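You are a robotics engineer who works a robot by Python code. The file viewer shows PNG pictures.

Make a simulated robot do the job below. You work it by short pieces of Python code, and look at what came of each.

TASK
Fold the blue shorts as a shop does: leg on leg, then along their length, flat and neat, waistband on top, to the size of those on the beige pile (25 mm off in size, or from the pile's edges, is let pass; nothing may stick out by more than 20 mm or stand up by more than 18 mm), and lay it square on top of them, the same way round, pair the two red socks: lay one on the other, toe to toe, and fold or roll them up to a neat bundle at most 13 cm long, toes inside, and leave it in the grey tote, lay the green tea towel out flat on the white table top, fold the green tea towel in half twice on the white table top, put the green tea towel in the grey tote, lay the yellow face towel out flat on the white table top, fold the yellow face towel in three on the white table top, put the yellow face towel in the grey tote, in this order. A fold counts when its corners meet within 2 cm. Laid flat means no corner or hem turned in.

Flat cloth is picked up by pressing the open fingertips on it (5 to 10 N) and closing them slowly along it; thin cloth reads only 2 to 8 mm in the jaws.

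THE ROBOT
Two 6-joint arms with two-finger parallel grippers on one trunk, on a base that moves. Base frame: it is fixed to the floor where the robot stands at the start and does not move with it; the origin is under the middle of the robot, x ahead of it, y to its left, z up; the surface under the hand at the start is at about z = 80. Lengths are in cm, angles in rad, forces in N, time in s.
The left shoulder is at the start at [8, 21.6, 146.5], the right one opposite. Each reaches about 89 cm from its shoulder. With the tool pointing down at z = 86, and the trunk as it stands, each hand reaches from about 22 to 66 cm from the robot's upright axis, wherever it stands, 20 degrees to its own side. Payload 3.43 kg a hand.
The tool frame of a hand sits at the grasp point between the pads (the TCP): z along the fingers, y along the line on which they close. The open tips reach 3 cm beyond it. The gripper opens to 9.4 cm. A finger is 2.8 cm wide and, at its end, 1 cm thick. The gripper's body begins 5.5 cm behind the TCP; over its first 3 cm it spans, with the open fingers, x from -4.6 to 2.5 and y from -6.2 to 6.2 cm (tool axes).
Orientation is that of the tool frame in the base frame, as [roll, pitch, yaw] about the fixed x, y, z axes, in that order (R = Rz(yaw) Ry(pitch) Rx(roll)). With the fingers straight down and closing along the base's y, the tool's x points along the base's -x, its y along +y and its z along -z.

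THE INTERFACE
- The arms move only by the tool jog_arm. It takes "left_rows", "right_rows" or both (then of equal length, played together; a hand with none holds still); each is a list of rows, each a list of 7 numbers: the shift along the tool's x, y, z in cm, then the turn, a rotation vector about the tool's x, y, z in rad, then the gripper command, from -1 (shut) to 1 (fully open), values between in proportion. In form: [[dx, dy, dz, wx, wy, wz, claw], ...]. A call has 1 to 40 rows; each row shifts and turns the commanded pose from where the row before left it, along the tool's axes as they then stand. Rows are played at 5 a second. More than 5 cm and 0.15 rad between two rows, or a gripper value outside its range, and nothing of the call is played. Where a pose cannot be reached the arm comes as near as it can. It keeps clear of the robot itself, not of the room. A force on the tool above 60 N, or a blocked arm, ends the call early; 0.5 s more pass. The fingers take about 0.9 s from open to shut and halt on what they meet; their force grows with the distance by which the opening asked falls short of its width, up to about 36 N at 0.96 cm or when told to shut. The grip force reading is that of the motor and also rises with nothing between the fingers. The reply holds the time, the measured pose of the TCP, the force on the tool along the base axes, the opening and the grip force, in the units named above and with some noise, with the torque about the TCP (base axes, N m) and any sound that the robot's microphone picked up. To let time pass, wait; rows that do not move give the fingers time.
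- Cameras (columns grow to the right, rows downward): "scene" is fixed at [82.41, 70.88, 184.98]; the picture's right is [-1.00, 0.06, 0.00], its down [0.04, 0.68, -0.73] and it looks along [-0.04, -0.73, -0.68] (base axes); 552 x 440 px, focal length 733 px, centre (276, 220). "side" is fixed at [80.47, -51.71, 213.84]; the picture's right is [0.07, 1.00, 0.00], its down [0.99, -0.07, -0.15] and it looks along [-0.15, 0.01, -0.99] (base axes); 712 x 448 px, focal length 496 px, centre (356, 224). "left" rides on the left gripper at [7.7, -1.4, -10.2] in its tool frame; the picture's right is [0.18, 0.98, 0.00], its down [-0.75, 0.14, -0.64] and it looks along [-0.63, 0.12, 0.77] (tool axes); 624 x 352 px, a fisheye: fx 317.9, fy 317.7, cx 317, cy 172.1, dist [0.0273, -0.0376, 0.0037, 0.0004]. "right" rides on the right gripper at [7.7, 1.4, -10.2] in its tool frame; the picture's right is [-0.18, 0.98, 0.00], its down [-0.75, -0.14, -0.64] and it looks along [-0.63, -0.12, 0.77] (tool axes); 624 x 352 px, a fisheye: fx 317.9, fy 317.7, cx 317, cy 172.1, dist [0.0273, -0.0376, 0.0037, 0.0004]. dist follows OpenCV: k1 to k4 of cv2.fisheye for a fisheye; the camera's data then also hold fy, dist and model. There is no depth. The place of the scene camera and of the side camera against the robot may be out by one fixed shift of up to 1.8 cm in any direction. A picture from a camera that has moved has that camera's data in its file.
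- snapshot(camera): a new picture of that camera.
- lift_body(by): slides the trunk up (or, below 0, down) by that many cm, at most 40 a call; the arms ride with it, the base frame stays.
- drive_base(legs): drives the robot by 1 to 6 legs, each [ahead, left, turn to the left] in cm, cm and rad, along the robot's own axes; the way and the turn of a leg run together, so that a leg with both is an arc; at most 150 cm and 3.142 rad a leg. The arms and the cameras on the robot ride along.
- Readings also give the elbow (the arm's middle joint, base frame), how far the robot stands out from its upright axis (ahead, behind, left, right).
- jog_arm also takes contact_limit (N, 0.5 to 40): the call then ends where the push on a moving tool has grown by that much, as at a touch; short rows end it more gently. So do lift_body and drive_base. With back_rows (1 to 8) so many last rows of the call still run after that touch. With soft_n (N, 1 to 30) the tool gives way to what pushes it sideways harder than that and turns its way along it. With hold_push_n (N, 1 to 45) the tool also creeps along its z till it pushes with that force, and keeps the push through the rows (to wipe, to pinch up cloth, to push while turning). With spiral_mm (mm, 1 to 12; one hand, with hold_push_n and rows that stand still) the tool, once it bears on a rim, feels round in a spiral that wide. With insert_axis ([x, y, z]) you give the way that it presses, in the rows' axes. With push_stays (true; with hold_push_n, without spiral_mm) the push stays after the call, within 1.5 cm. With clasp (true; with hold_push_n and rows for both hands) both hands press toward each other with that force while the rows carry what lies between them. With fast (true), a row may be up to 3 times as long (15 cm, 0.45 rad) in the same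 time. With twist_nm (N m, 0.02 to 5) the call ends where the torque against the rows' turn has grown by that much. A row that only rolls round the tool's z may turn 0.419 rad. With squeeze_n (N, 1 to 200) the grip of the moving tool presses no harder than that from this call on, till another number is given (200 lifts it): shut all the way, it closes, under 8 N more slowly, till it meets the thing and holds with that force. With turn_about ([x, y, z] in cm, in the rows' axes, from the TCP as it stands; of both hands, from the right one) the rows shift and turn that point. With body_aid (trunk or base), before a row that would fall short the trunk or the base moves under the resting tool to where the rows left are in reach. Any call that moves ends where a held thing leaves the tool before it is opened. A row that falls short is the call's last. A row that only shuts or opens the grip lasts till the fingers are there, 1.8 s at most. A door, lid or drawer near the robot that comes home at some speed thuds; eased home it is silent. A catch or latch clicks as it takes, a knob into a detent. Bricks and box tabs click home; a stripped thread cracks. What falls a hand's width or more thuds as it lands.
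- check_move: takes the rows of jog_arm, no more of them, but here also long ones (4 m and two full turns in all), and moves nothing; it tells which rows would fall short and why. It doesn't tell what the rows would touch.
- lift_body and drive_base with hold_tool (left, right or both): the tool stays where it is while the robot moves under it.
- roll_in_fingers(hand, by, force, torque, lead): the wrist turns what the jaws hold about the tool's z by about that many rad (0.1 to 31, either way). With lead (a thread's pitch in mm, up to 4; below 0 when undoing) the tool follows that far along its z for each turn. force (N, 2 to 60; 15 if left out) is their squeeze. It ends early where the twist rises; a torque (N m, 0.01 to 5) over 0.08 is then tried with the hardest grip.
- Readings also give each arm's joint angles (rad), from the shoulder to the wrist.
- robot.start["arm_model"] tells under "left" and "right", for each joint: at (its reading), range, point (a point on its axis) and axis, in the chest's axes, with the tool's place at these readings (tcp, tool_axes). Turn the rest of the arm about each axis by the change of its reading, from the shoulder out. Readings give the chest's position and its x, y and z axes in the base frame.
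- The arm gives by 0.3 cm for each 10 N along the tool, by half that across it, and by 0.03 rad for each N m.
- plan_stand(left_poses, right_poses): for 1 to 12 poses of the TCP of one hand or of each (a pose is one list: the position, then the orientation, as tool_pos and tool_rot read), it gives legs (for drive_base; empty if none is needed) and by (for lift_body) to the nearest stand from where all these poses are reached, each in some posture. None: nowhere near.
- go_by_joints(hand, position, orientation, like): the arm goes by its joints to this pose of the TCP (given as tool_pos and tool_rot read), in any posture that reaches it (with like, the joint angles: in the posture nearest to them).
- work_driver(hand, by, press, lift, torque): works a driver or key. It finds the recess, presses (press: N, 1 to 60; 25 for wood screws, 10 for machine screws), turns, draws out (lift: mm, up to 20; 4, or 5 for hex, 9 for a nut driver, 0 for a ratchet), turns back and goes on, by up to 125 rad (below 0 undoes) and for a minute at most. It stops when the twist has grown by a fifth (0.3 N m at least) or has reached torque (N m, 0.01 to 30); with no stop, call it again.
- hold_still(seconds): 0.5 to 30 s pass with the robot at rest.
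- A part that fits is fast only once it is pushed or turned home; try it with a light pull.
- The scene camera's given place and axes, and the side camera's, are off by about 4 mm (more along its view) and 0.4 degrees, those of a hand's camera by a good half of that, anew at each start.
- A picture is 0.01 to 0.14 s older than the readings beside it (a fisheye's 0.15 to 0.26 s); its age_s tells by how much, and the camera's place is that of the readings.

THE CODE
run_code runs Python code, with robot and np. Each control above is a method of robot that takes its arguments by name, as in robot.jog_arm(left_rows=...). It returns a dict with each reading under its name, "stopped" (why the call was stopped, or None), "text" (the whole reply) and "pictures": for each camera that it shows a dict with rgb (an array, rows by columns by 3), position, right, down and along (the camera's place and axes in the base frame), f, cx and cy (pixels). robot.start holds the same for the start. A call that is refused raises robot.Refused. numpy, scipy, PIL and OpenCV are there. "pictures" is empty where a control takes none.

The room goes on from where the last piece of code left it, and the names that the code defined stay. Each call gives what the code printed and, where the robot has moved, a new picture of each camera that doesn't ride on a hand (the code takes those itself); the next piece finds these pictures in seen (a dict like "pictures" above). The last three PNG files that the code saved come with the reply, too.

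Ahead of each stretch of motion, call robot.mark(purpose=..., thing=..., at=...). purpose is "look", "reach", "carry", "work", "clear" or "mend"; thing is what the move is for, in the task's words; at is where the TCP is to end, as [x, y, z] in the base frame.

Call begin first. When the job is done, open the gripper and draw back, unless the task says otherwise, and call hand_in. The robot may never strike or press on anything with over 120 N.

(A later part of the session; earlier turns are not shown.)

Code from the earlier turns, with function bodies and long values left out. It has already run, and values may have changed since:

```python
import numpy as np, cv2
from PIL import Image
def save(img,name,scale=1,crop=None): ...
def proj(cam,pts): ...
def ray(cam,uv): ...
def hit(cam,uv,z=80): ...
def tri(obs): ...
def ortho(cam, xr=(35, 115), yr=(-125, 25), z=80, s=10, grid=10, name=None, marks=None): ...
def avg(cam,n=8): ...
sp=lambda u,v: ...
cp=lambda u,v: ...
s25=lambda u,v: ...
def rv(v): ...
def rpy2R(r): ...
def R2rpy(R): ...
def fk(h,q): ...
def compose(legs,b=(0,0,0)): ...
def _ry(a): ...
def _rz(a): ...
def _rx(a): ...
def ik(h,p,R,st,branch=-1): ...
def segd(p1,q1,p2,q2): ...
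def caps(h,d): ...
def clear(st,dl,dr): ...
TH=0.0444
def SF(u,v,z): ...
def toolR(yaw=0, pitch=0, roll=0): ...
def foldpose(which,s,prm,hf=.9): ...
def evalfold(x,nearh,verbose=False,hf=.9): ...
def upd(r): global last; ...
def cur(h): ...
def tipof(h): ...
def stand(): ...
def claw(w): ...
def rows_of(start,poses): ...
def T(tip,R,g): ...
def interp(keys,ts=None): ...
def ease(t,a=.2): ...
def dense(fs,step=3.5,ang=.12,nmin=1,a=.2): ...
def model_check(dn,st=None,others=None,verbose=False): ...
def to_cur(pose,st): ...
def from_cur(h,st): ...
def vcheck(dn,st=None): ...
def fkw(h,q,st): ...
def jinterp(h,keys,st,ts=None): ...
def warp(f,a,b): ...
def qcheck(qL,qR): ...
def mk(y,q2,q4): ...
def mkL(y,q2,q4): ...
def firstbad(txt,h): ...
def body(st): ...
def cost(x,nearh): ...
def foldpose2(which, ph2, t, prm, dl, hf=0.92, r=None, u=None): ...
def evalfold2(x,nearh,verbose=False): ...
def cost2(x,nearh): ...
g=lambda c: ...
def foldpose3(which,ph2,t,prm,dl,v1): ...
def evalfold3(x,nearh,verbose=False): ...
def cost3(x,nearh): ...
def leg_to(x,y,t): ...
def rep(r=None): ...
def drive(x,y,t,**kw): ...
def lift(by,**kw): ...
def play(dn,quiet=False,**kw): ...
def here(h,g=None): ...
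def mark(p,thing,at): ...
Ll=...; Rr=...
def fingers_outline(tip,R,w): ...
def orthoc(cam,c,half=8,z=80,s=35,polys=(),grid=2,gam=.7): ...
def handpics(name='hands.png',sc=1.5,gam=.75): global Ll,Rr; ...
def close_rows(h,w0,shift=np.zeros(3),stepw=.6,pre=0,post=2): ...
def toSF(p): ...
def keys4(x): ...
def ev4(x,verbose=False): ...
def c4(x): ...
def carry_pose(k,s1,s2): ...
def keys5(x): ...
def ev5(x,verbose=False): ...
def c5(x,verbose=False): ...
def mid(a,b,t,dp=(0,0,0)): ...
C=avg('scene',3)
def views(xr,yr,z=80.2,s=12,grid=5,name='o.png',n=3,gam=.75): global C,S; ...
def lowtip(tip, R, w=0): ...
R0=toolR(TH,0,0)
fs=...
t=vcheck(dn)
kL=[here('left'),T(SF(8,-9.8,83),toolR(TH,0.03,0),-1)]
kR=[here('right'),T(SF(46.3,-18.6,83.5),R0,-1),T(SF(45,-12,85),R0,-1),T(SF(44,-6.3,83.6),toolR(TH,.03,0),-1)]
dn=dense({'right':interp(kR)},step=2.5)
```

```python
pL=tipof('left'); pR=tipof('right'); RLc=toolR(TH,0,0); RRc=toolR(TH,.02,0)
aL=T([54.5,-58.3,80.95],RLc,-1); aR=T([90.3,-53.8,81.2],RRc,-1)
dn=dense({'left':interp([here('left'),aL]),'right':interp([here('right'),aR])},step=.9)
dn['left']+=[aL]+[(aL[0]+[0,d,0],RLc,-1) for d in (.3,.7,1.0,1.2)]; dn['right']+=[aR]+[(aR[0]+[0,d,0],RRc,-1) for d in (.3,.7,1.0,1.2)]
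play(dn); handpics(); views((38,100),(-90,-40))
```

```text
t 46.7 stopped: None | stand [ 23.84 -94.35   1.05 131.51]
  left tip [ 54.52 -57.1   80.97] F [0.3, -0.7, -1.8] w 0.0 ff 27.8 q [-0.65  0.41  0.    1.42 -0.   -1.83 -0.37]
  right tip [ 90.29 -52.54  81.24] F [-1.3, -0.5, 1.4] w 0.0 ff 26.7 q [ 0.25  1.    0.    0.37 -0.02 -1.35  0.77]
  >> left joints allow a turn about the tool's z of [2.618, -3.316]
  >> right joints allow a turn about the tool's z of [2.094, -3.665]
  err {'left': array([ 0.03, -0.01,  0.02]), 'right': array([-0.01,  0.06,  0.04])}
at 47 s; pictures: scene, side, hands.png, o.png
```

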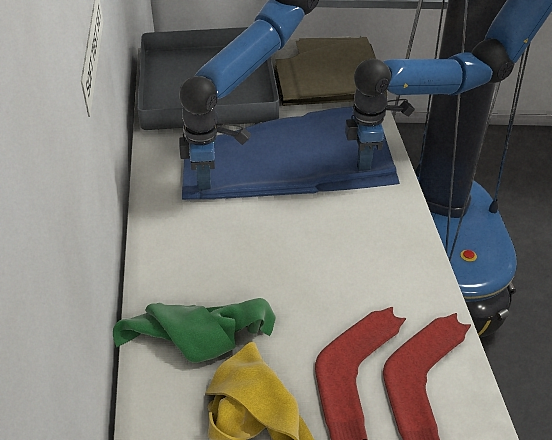

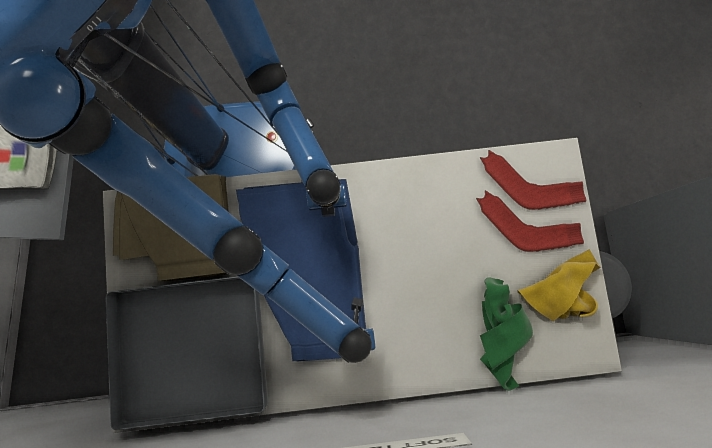

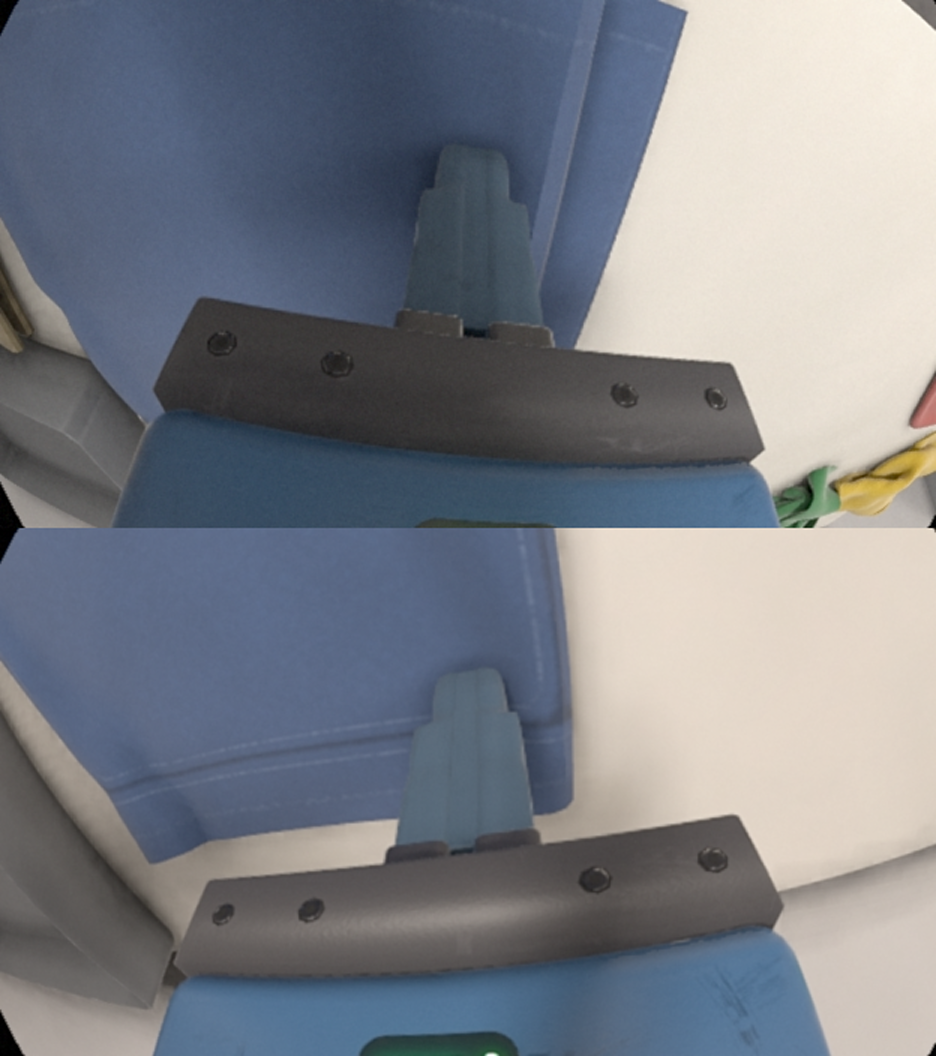

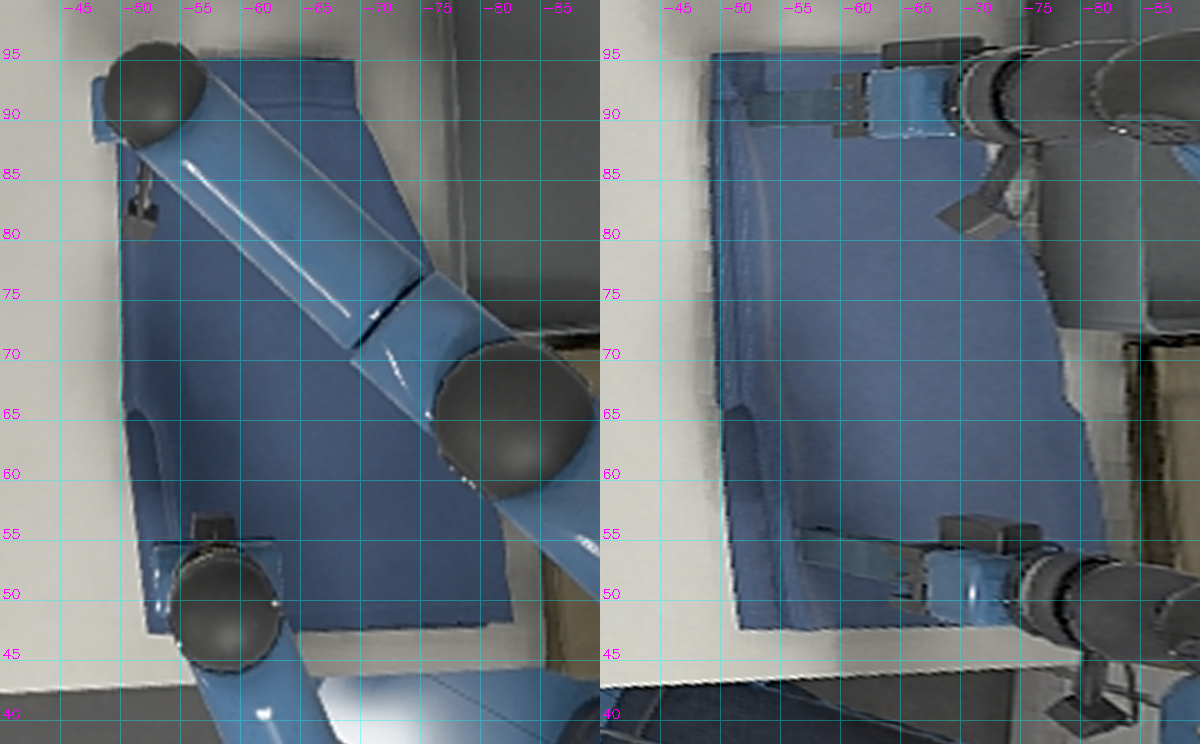

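```python
def hc_pts(cam,pxs,z,sc=1.5,dy=0): return [hit(cam,((u+.5)/sc-.5,(v-dy+.5)/sc-.5),z).round(2) for u,v in pxs]
print(hc_pts(Ll,[(598,20),(560,200),(683,20),(630,200)],80.4))
RR2=toolR(TH,.05,.05)
dn={'left':[T([54.5,-57.1+d,80.72],RLc,-1) for d in (0,0,.3,.7,1.0,1.2)],'right':[T([90.3,-52.55+d,81.25],mid((0,RRc,0),(0,RR2,0),min(1,d))[1],-1) for d in (0,0,.2,.5,.8,1.0)]}
print(model_check(dn)); play(dn); handpics(); views((38,100),(-90,-40))
```

```text
[array([ 48.65, -54.79,  80.4 ]), array([ 54.93, -53.97,  80.4 ]), array([ 47.77, -52.27,  80.4 ]), array([ 54.31, -51.48,  80.4 ])]
((np.float64(0.01), 'right', 1, array([ 0.24,  1.01,  0.  ,  0.33, -0.01, -1.33,  0.77]), np.float64(-0.1)), (np.float64(7.8), 'Lelbow-table', 1))
t 48.4 stopped: None | stand [ 23.83 -94.35   1.05 131.51]
  left tip [ 54.53 -55.87  80.69] F [0.5, -0.5, -1.3] w 0.0 ff 27.8 q [-0.62  0.43  0.    1.38  0.   -1.82 -0.38]
  right tip [ 90.31 -51.53  81.24] F [-1.6, -0.6, 1.2] w 0.0 ff 25.8 q [ 0.24  0.93  0.    0.51  0.   -1.36  0.77]
  >> left joints allow a turn about the tool's z of [2.618, -3.316]
  >> right joints allow a turn about the tool's z of [2.094, -3.665]
  err {'left': array([ 0.04,  0.05, -0.03]), 'right': array([ 0.01,  0.02, -0.01])}
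at 48 s; pictures: scene, side, hands.png, o.png
```

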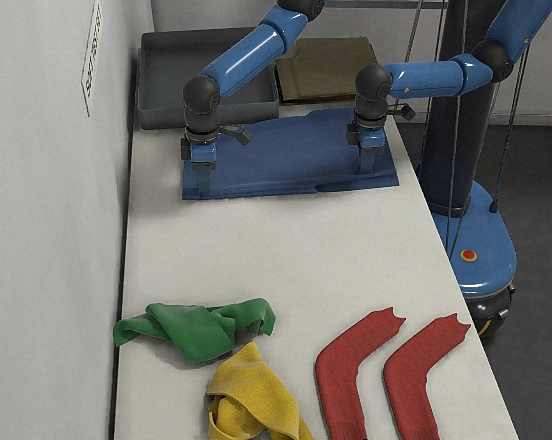

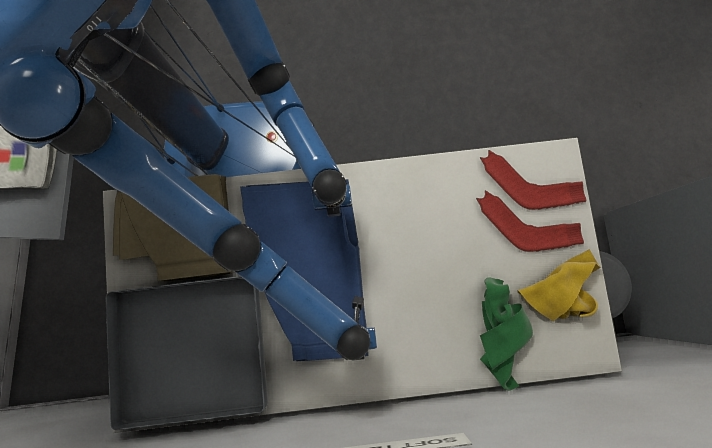

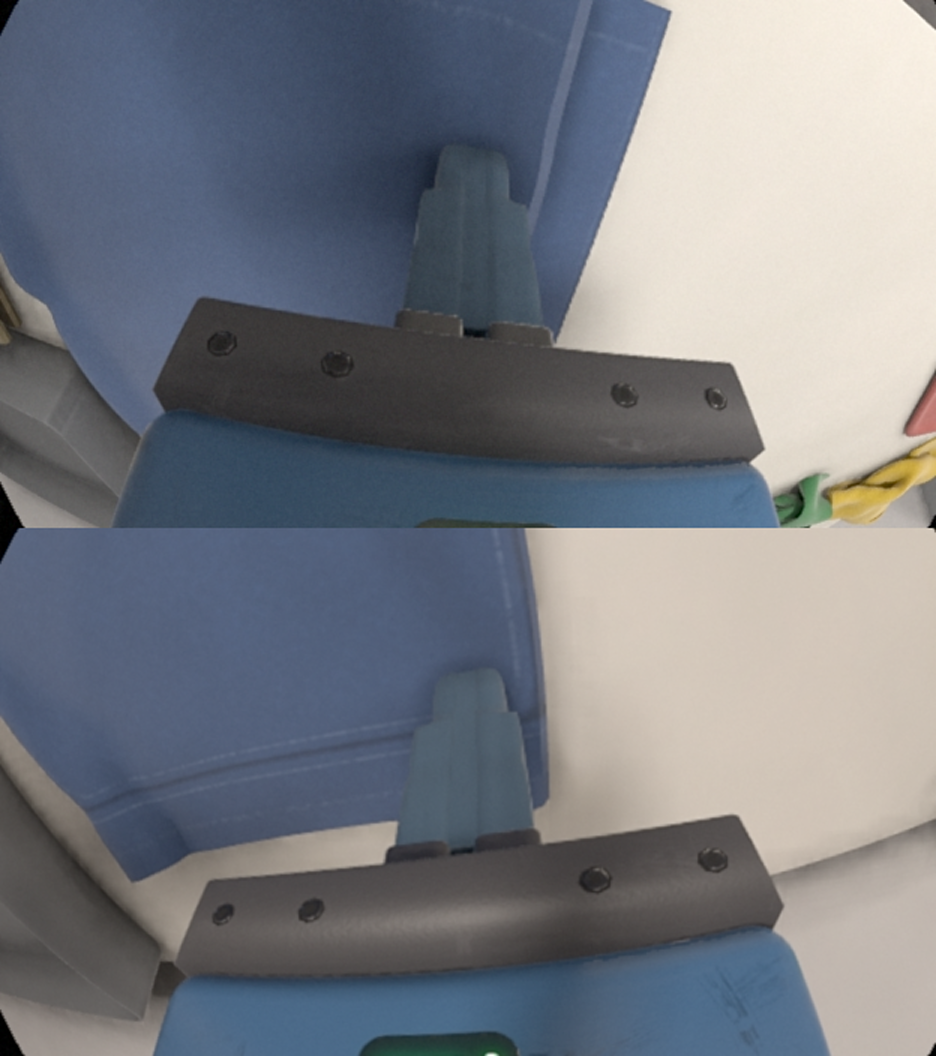

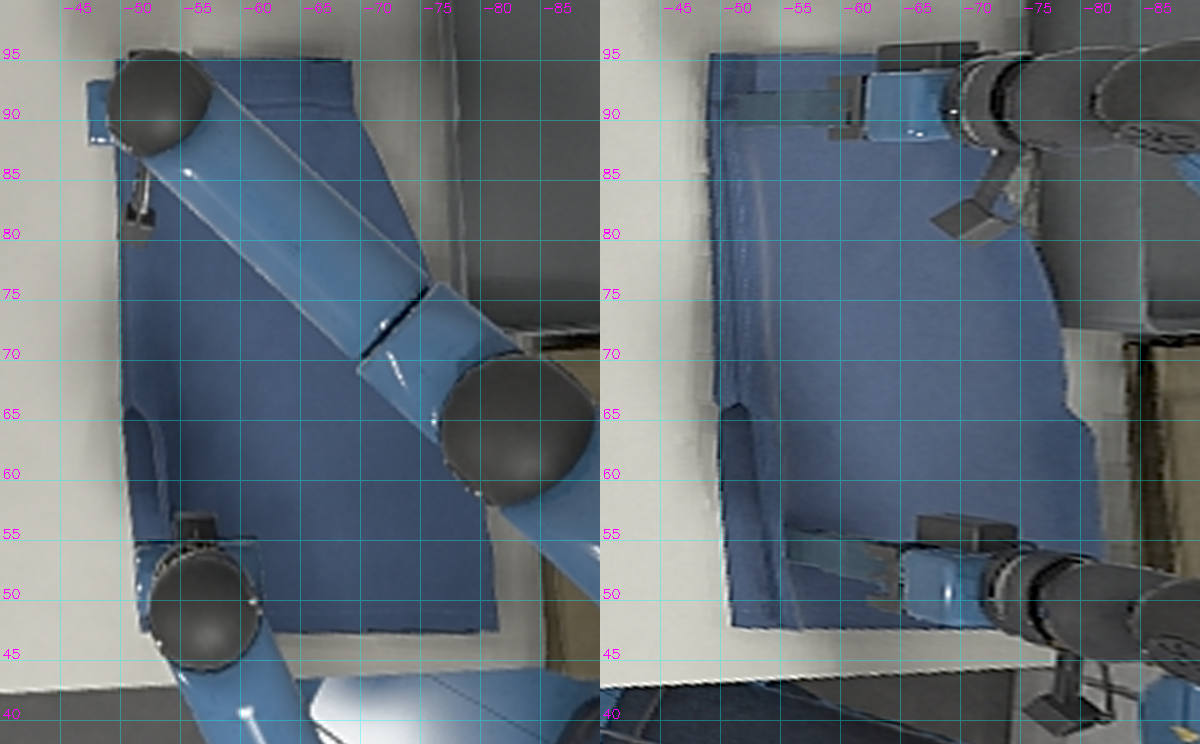

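```python
print(hc_pts(Ll,[(587,20),(547,200)],80.7),hc_pts(Ll,[(668,15),(603,200)],80.3))
a=orthoc(Ll,(58,-58),half=14,z=80.5,s=25); b=orthoc(Rr,(86,-62),half=14,z=81,s=25)
Image.fromarray(np.hstack([a,b])).save('o.png')
S=avg('side',8); C=avg('scene',8)
def enh(c,lo=20,hi=150): return np.clip((np.asarray(c['rgb'],float)-lo)/(hi-lo),0,1)*255
save(enh(S),'s.png',6,(230,170,390,370)); save(enh(C),'c.png',5,(170,80,420,215))
```

```text
[array([ 48.67, -54.08,  80.7 ]), array([ 54.68, -53.37,  80.7 ])] [array([ 47.76, -51.71,  80.3 ]), array([ 54.41, -51.33,  80.3 ])]
at 48 s; pictures: o.png, s.png, c.png
```

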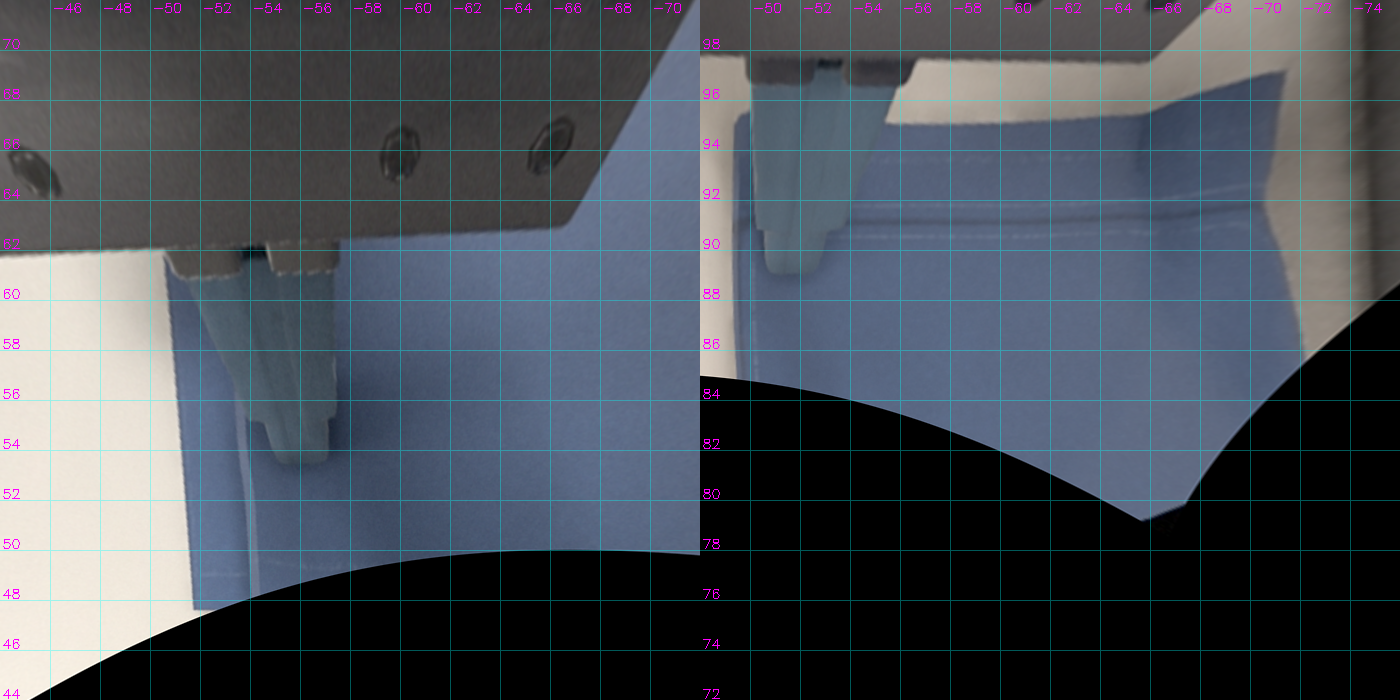

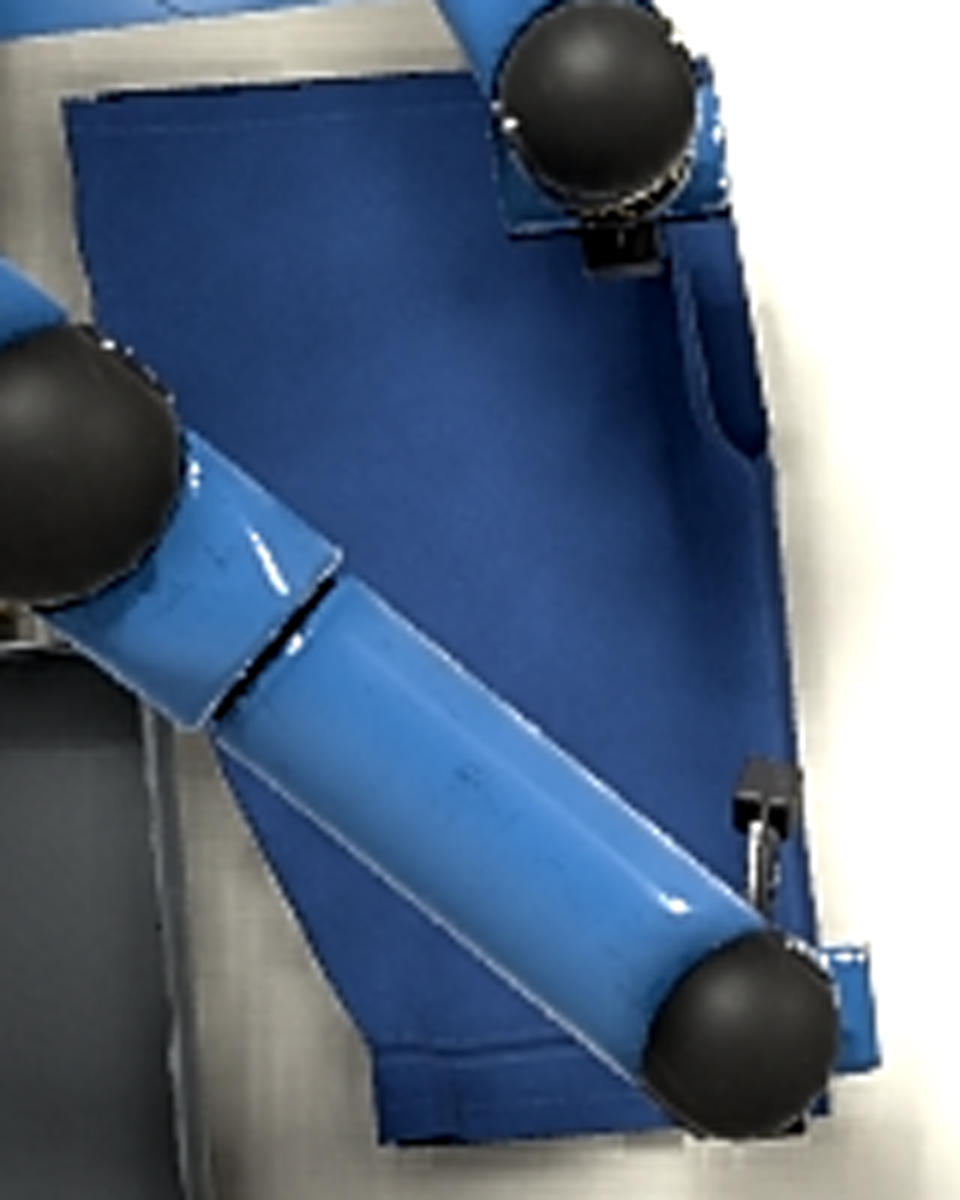

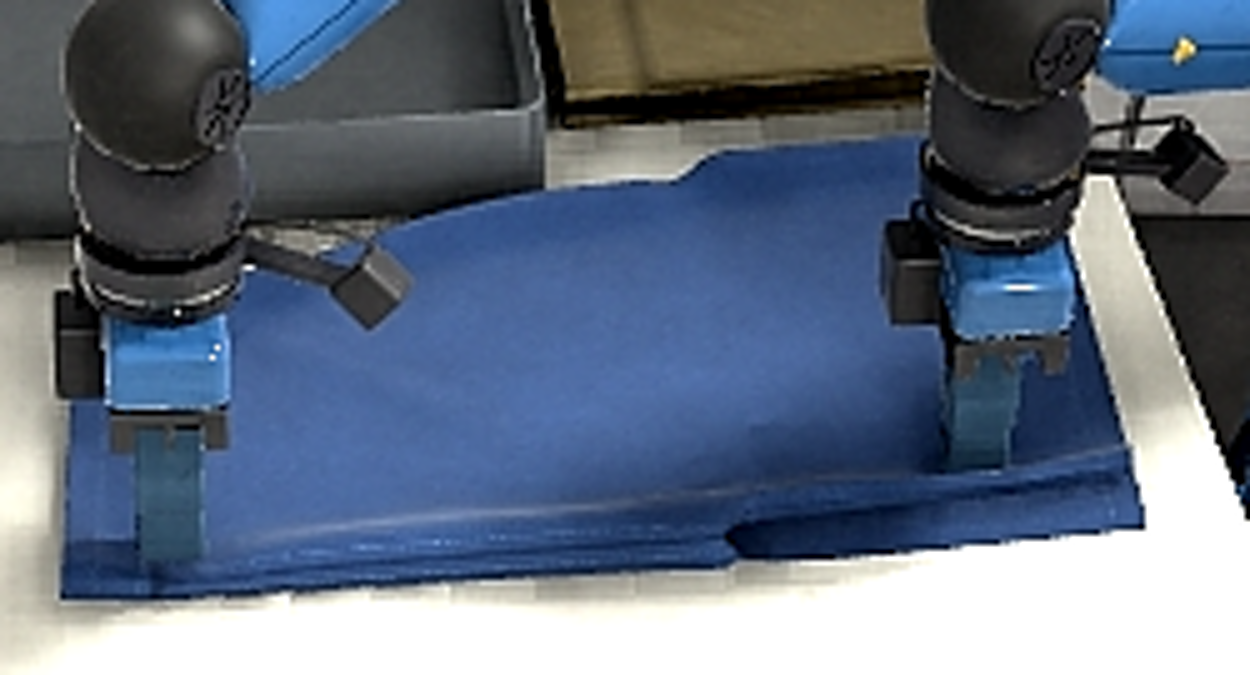

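```python
S=avg('side',20)
def enh(c,lo=10,hi=130): return np.clip((np.asarray(c['rgb'],float)-lo)/(hi-lo),0,1)**.7*255
cc=dict(S); cc['rgb']=enh(S)
a=ortho(cc,(88,100),(-74,-58),80.5,45,2); b=ortho(cc,(42,54),(-86,-70),80.5,45,2)
Image.fromarray(np.hstack([a,b])).save('o.png')
Rr=avg('right',8); Ll=avg('left',8)
save(enh(Rr,20,170),'r.png',6,(20,130,220,270))
```

```text
at 48 s; pictures: o.png, r.png
```

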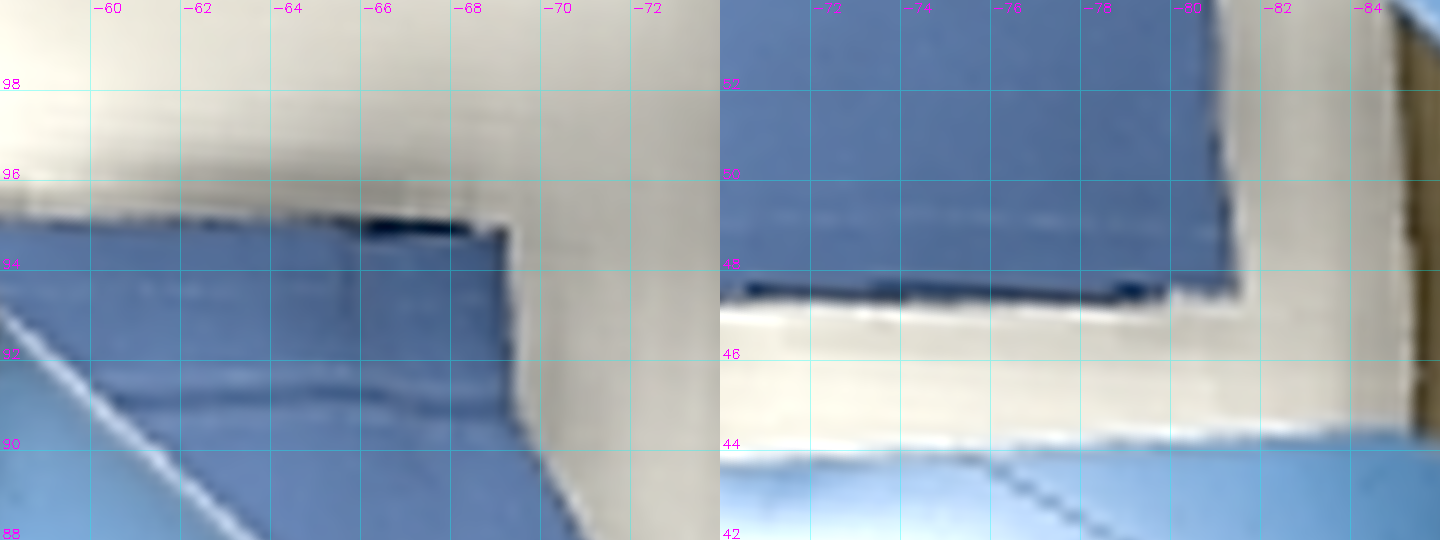

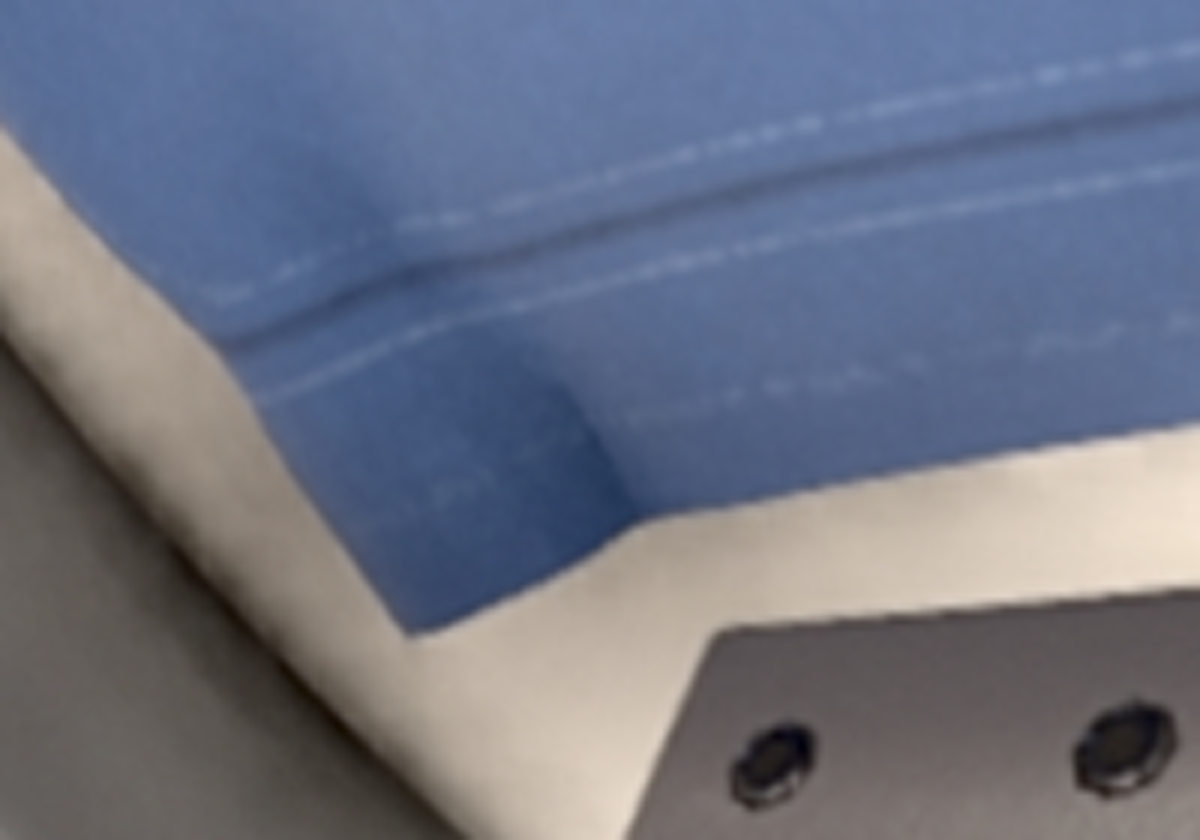

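```python
pts=[(54.5,-55.9,81.3),(54,-57,81.9),(53,-59,81.9),(52.5,-60,81.3),(52.5,-60,80.75),(52.5,-60,80.72),(52.5,-59.7,80.72),(52.5,-59.3,80.72),(52.5,-58.9,80.72),(52.5,-58.5,80.72),(52.5,-58.5,80.72)]
f=interp([here('right'),T([89.5,-52,84],RR2,-1),T([83,-58,87],toolR(TH,.05,.05),-1)])
dn={'left':[T(p,RLc,-1) for p in pts],'right':[f(float(ease(t))) for t in np.linspace(0,1,12)[1:]]}
print(model_check(dn)); play(dn); handpics()
S=avg('side',12); cc=dict(S); cc['rgb']=enh(S)
a=ortho(cc,(42,100),(-86,-46),80.5,18,2); b=orthoc(Ll,(56,-58),half=14,z=80.5,s=25)
Image.fromarray(np.hstack([a,np.vstack([b,np.zeros((a.shape[0]-b.shape[0],b.shape[1],3),np.uint8)])])).save('o.png')
```

```text
((np.float64(0.08), 'right', 0, array([ 0.24,  0.92,  0.  ,  0.53,  0.  , -1.38,  0.77]), np.float64(-0.8)), (np.float64(6.4), 'Lelbow-table', 4))
t 51.0 stopped: None | stand [ 23.84 -94.34   1.05 131.51]
  left tip [ 52.48 -58.59  80.72] F [-0.2, -0.2, 0.2] w 0.0 ff 27.7 q [-0.66  0.34  0.    1.52 -0.   -1.86 -0.36]
  right tip [ 83.03 -58.02  86.98] F [0.0, 0.3, 0.5] w 0.0 ff 26.7 q [ 0.23  0.53  0.    1.42  0.   -1.88  0.79]
  >> left joints allow a turn about the tool's z of [2.618, -3.316]
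  >> right joints allow a turn about the tool's z of [2.094, -3.665]
  err {'left': array([-0.01, -0.09,  0.  ]), 'right': array([ 0.03, -0.03, -0.02])}
at 51 s; pictures: scene, side, hands.png, o.png
```

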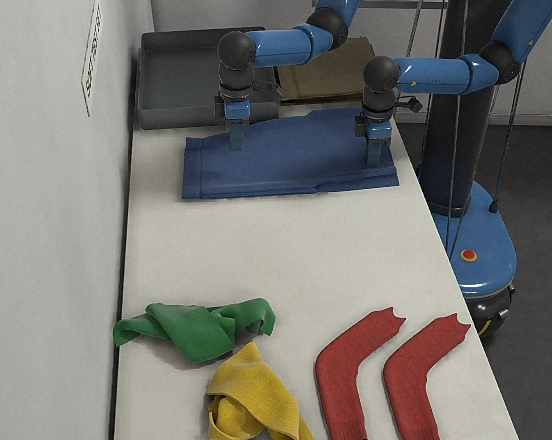

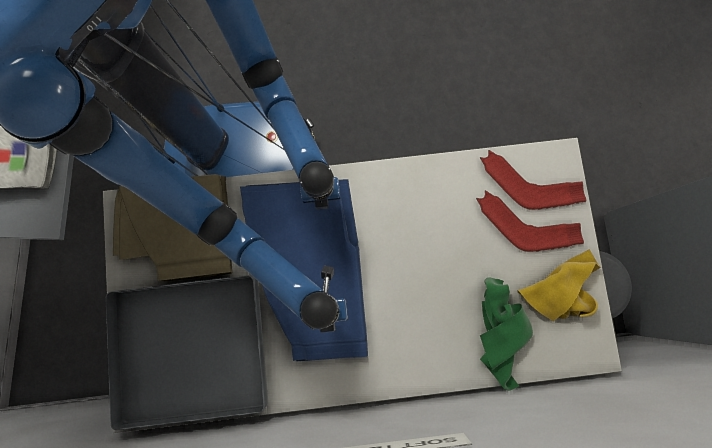

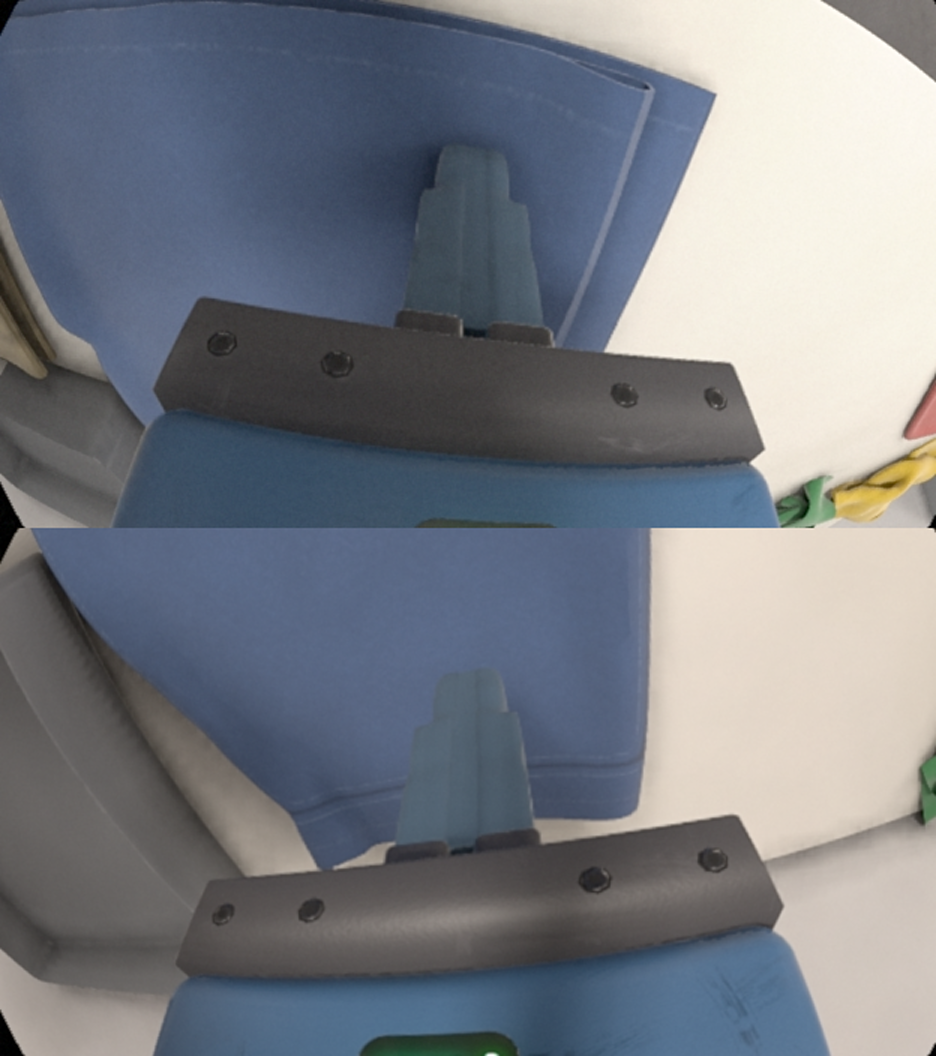

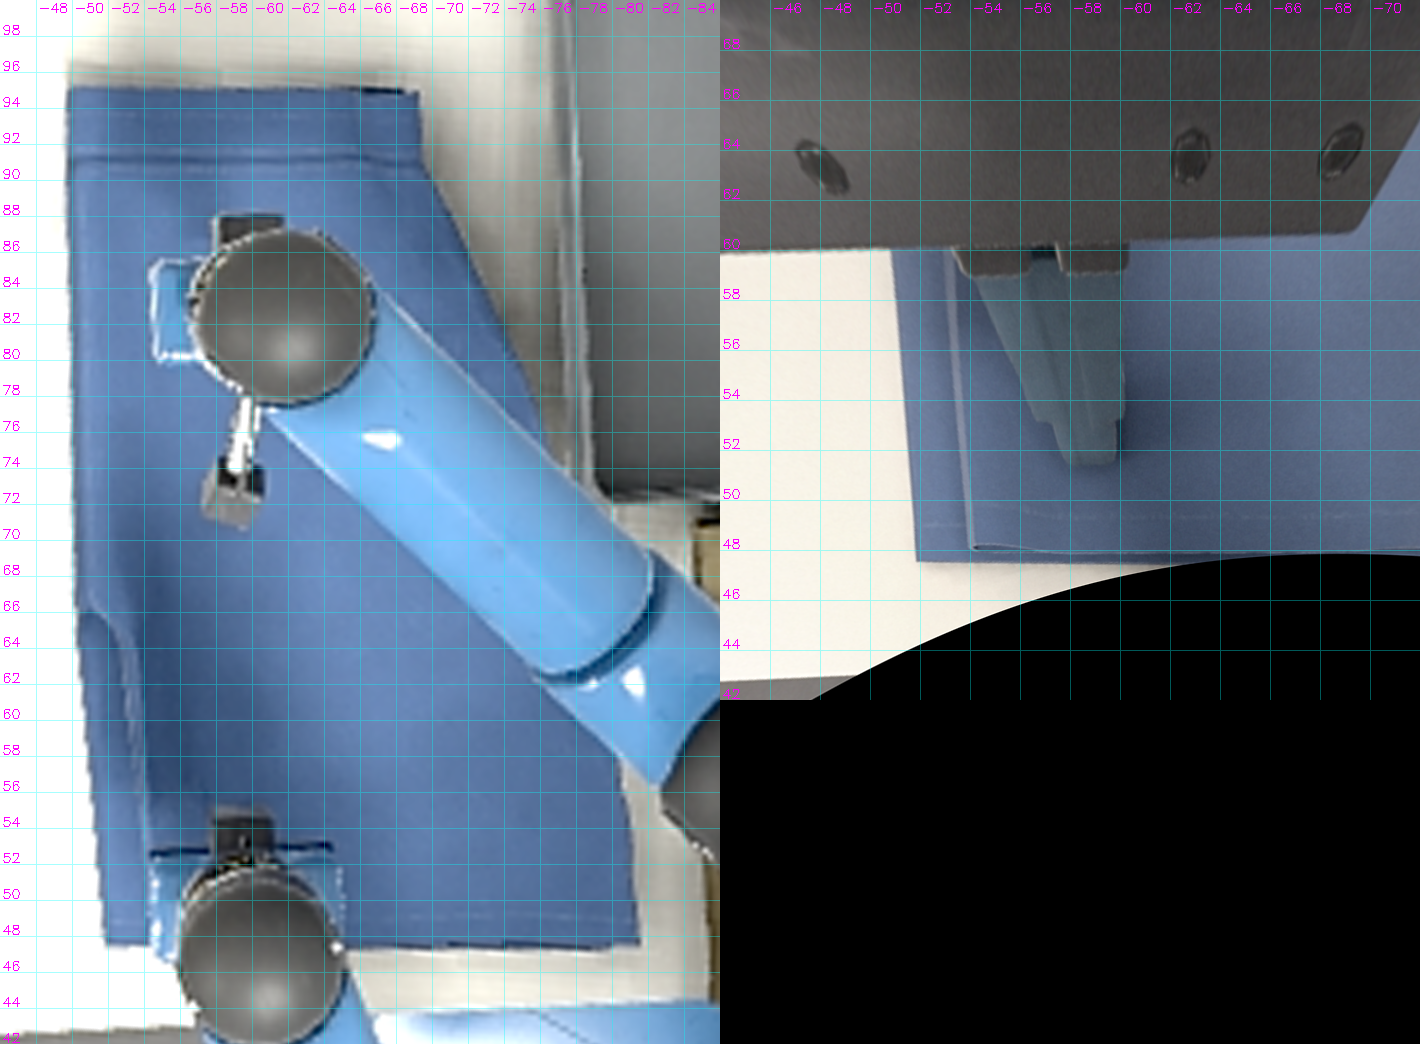

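```python
dn={'left':[T((52.5,-58.55+d,80.59),RLc,-1) for d in (0,0,.3,.7,1.0,1.3,1.3)]}
play(dn); Ll=avg('left',3)
S=avg('side',12); cc=dict(S); cc['rgb']=enh(S)
a=ortho(cc,(42,72),(-86,-46),80.5,22,2); b=orthoc(Ll,(55,-58),half=11,z=80.5,s=30)
Image.fromarray(np.hstack([a,b])).save('o.png')
```

```text
t 52.7 stopped: None | stand [ 23.83 -94.36   1.05 131.51]
  left tip [ 52.48 -57.19  80.6 ] F [1.1, -0.2, 0.5] w 0.0 ff 27.8 q [-0.63  0.35  0.    1.5   0.   -1.85 -0.38]
  right tip [ 83.04 -58.04  86.99] F [-0.1, 0.0, 0.3] w 0.0 ff 26.3 q [ 0.23  0.53  0.    1.42  0.   -1.88  0.78]
  >> left joints allow a turn about the tool's z of [2.618, -3.316]
  err {'left': array([-0.04,  0.06,  0.01])}
at 53 s; pictures: scene, side, o.png
```

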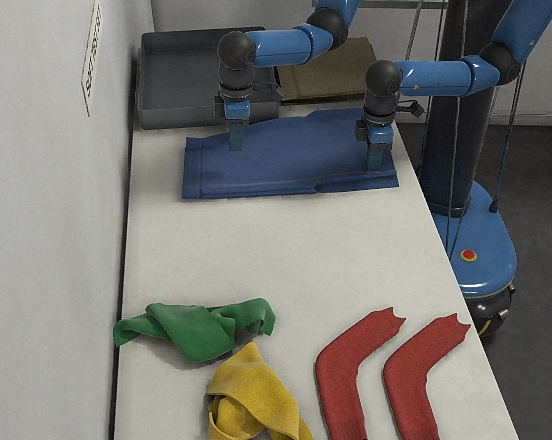

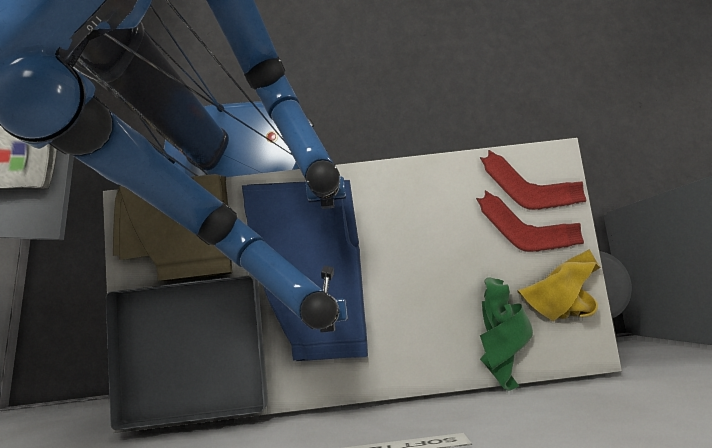

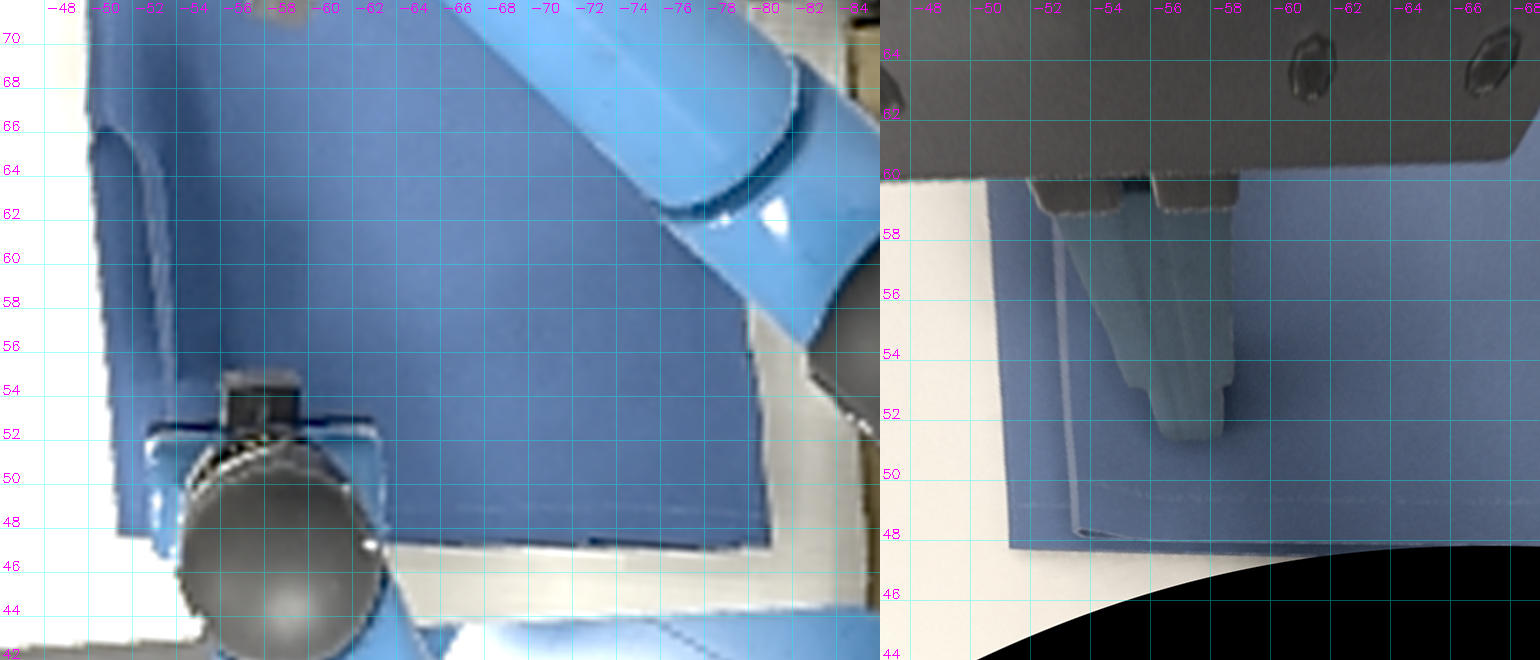

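```python
Rn=toolR(0.02,0.03,0)
kL=[here('left'),T([52.5,-57.2,83],RLc,-1),T([49,-55,86],toolR(TH,.1,0),-1)]
kR=[here('right'),T([73,-53.5,84.5],Rn,-1),T([71.5,-53,81.0],Rn,-1)]
dn=dense({'left':interp(kL),'right':interp(kR)},step=2.2)
dn['right']+=[T([71.5,-53+d,80.95],Rn,-1) for d in (0,.4,.9,1.4,1.8,2.0)]; dn['left']+=[dn['left'][-1]]*6
print(model_check(dn)); t=vcheck(dn); print(t)
if 'short' not in t:
    play(dn); handpics()
    S=avg('side',12); cc=dict(S); cc['rgb']=enh(S)
    a=ortho(cc,(42,100),(-86,-46),80.5,18,2); b=orthoc(Ll,(57,-58),half=14,z=80.5,s=25)
    Image.fromarray(np.hstack([a,np.vstack([b,np.zeros((a.shape[0]-b.shape[0],b.shape[1],3),np.uint8)])])).save('o.png')
```

```text
((np.float64(0.04), 'left', 16, array([-0.53,  0.28,  0.  ,  1.78,  0.05, -1.97, -0.46]), np.float64(-19.6)), (np.float64(5.8), 'Lelbow-table', 16))
every row is in reach
t 56.3 stopped: None | stand [ 23.82 -94.36   1.05 131.51]
  left tip [ 48.98 -55.02  86.02] F [2.7, -2.0, 1.0] w 0.0 ff 27.9 q [-0.53  0.28  0.    1.78  0.05 -1.97 -0.45]
  right tip [ 71.47 -51.    80.97] F [-0.9, -1.0, 1.6] w 0.0 ff 26.1 q [-0.04  0.51  0.    1.26 -0.03 -1.76  1.07]
  >> left joints allow a turn about the tool's z of [2.443, -3.316]
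  >> right joints allow a turn about the tool's z of [1.92, -4.014]
  err {'left': array([-0.01, -0.02,  0.02]), 'right': array([-0.03,  0.  ,  0.02])}
at 56 s; pictures: scene, side, hands.png, o.png
```

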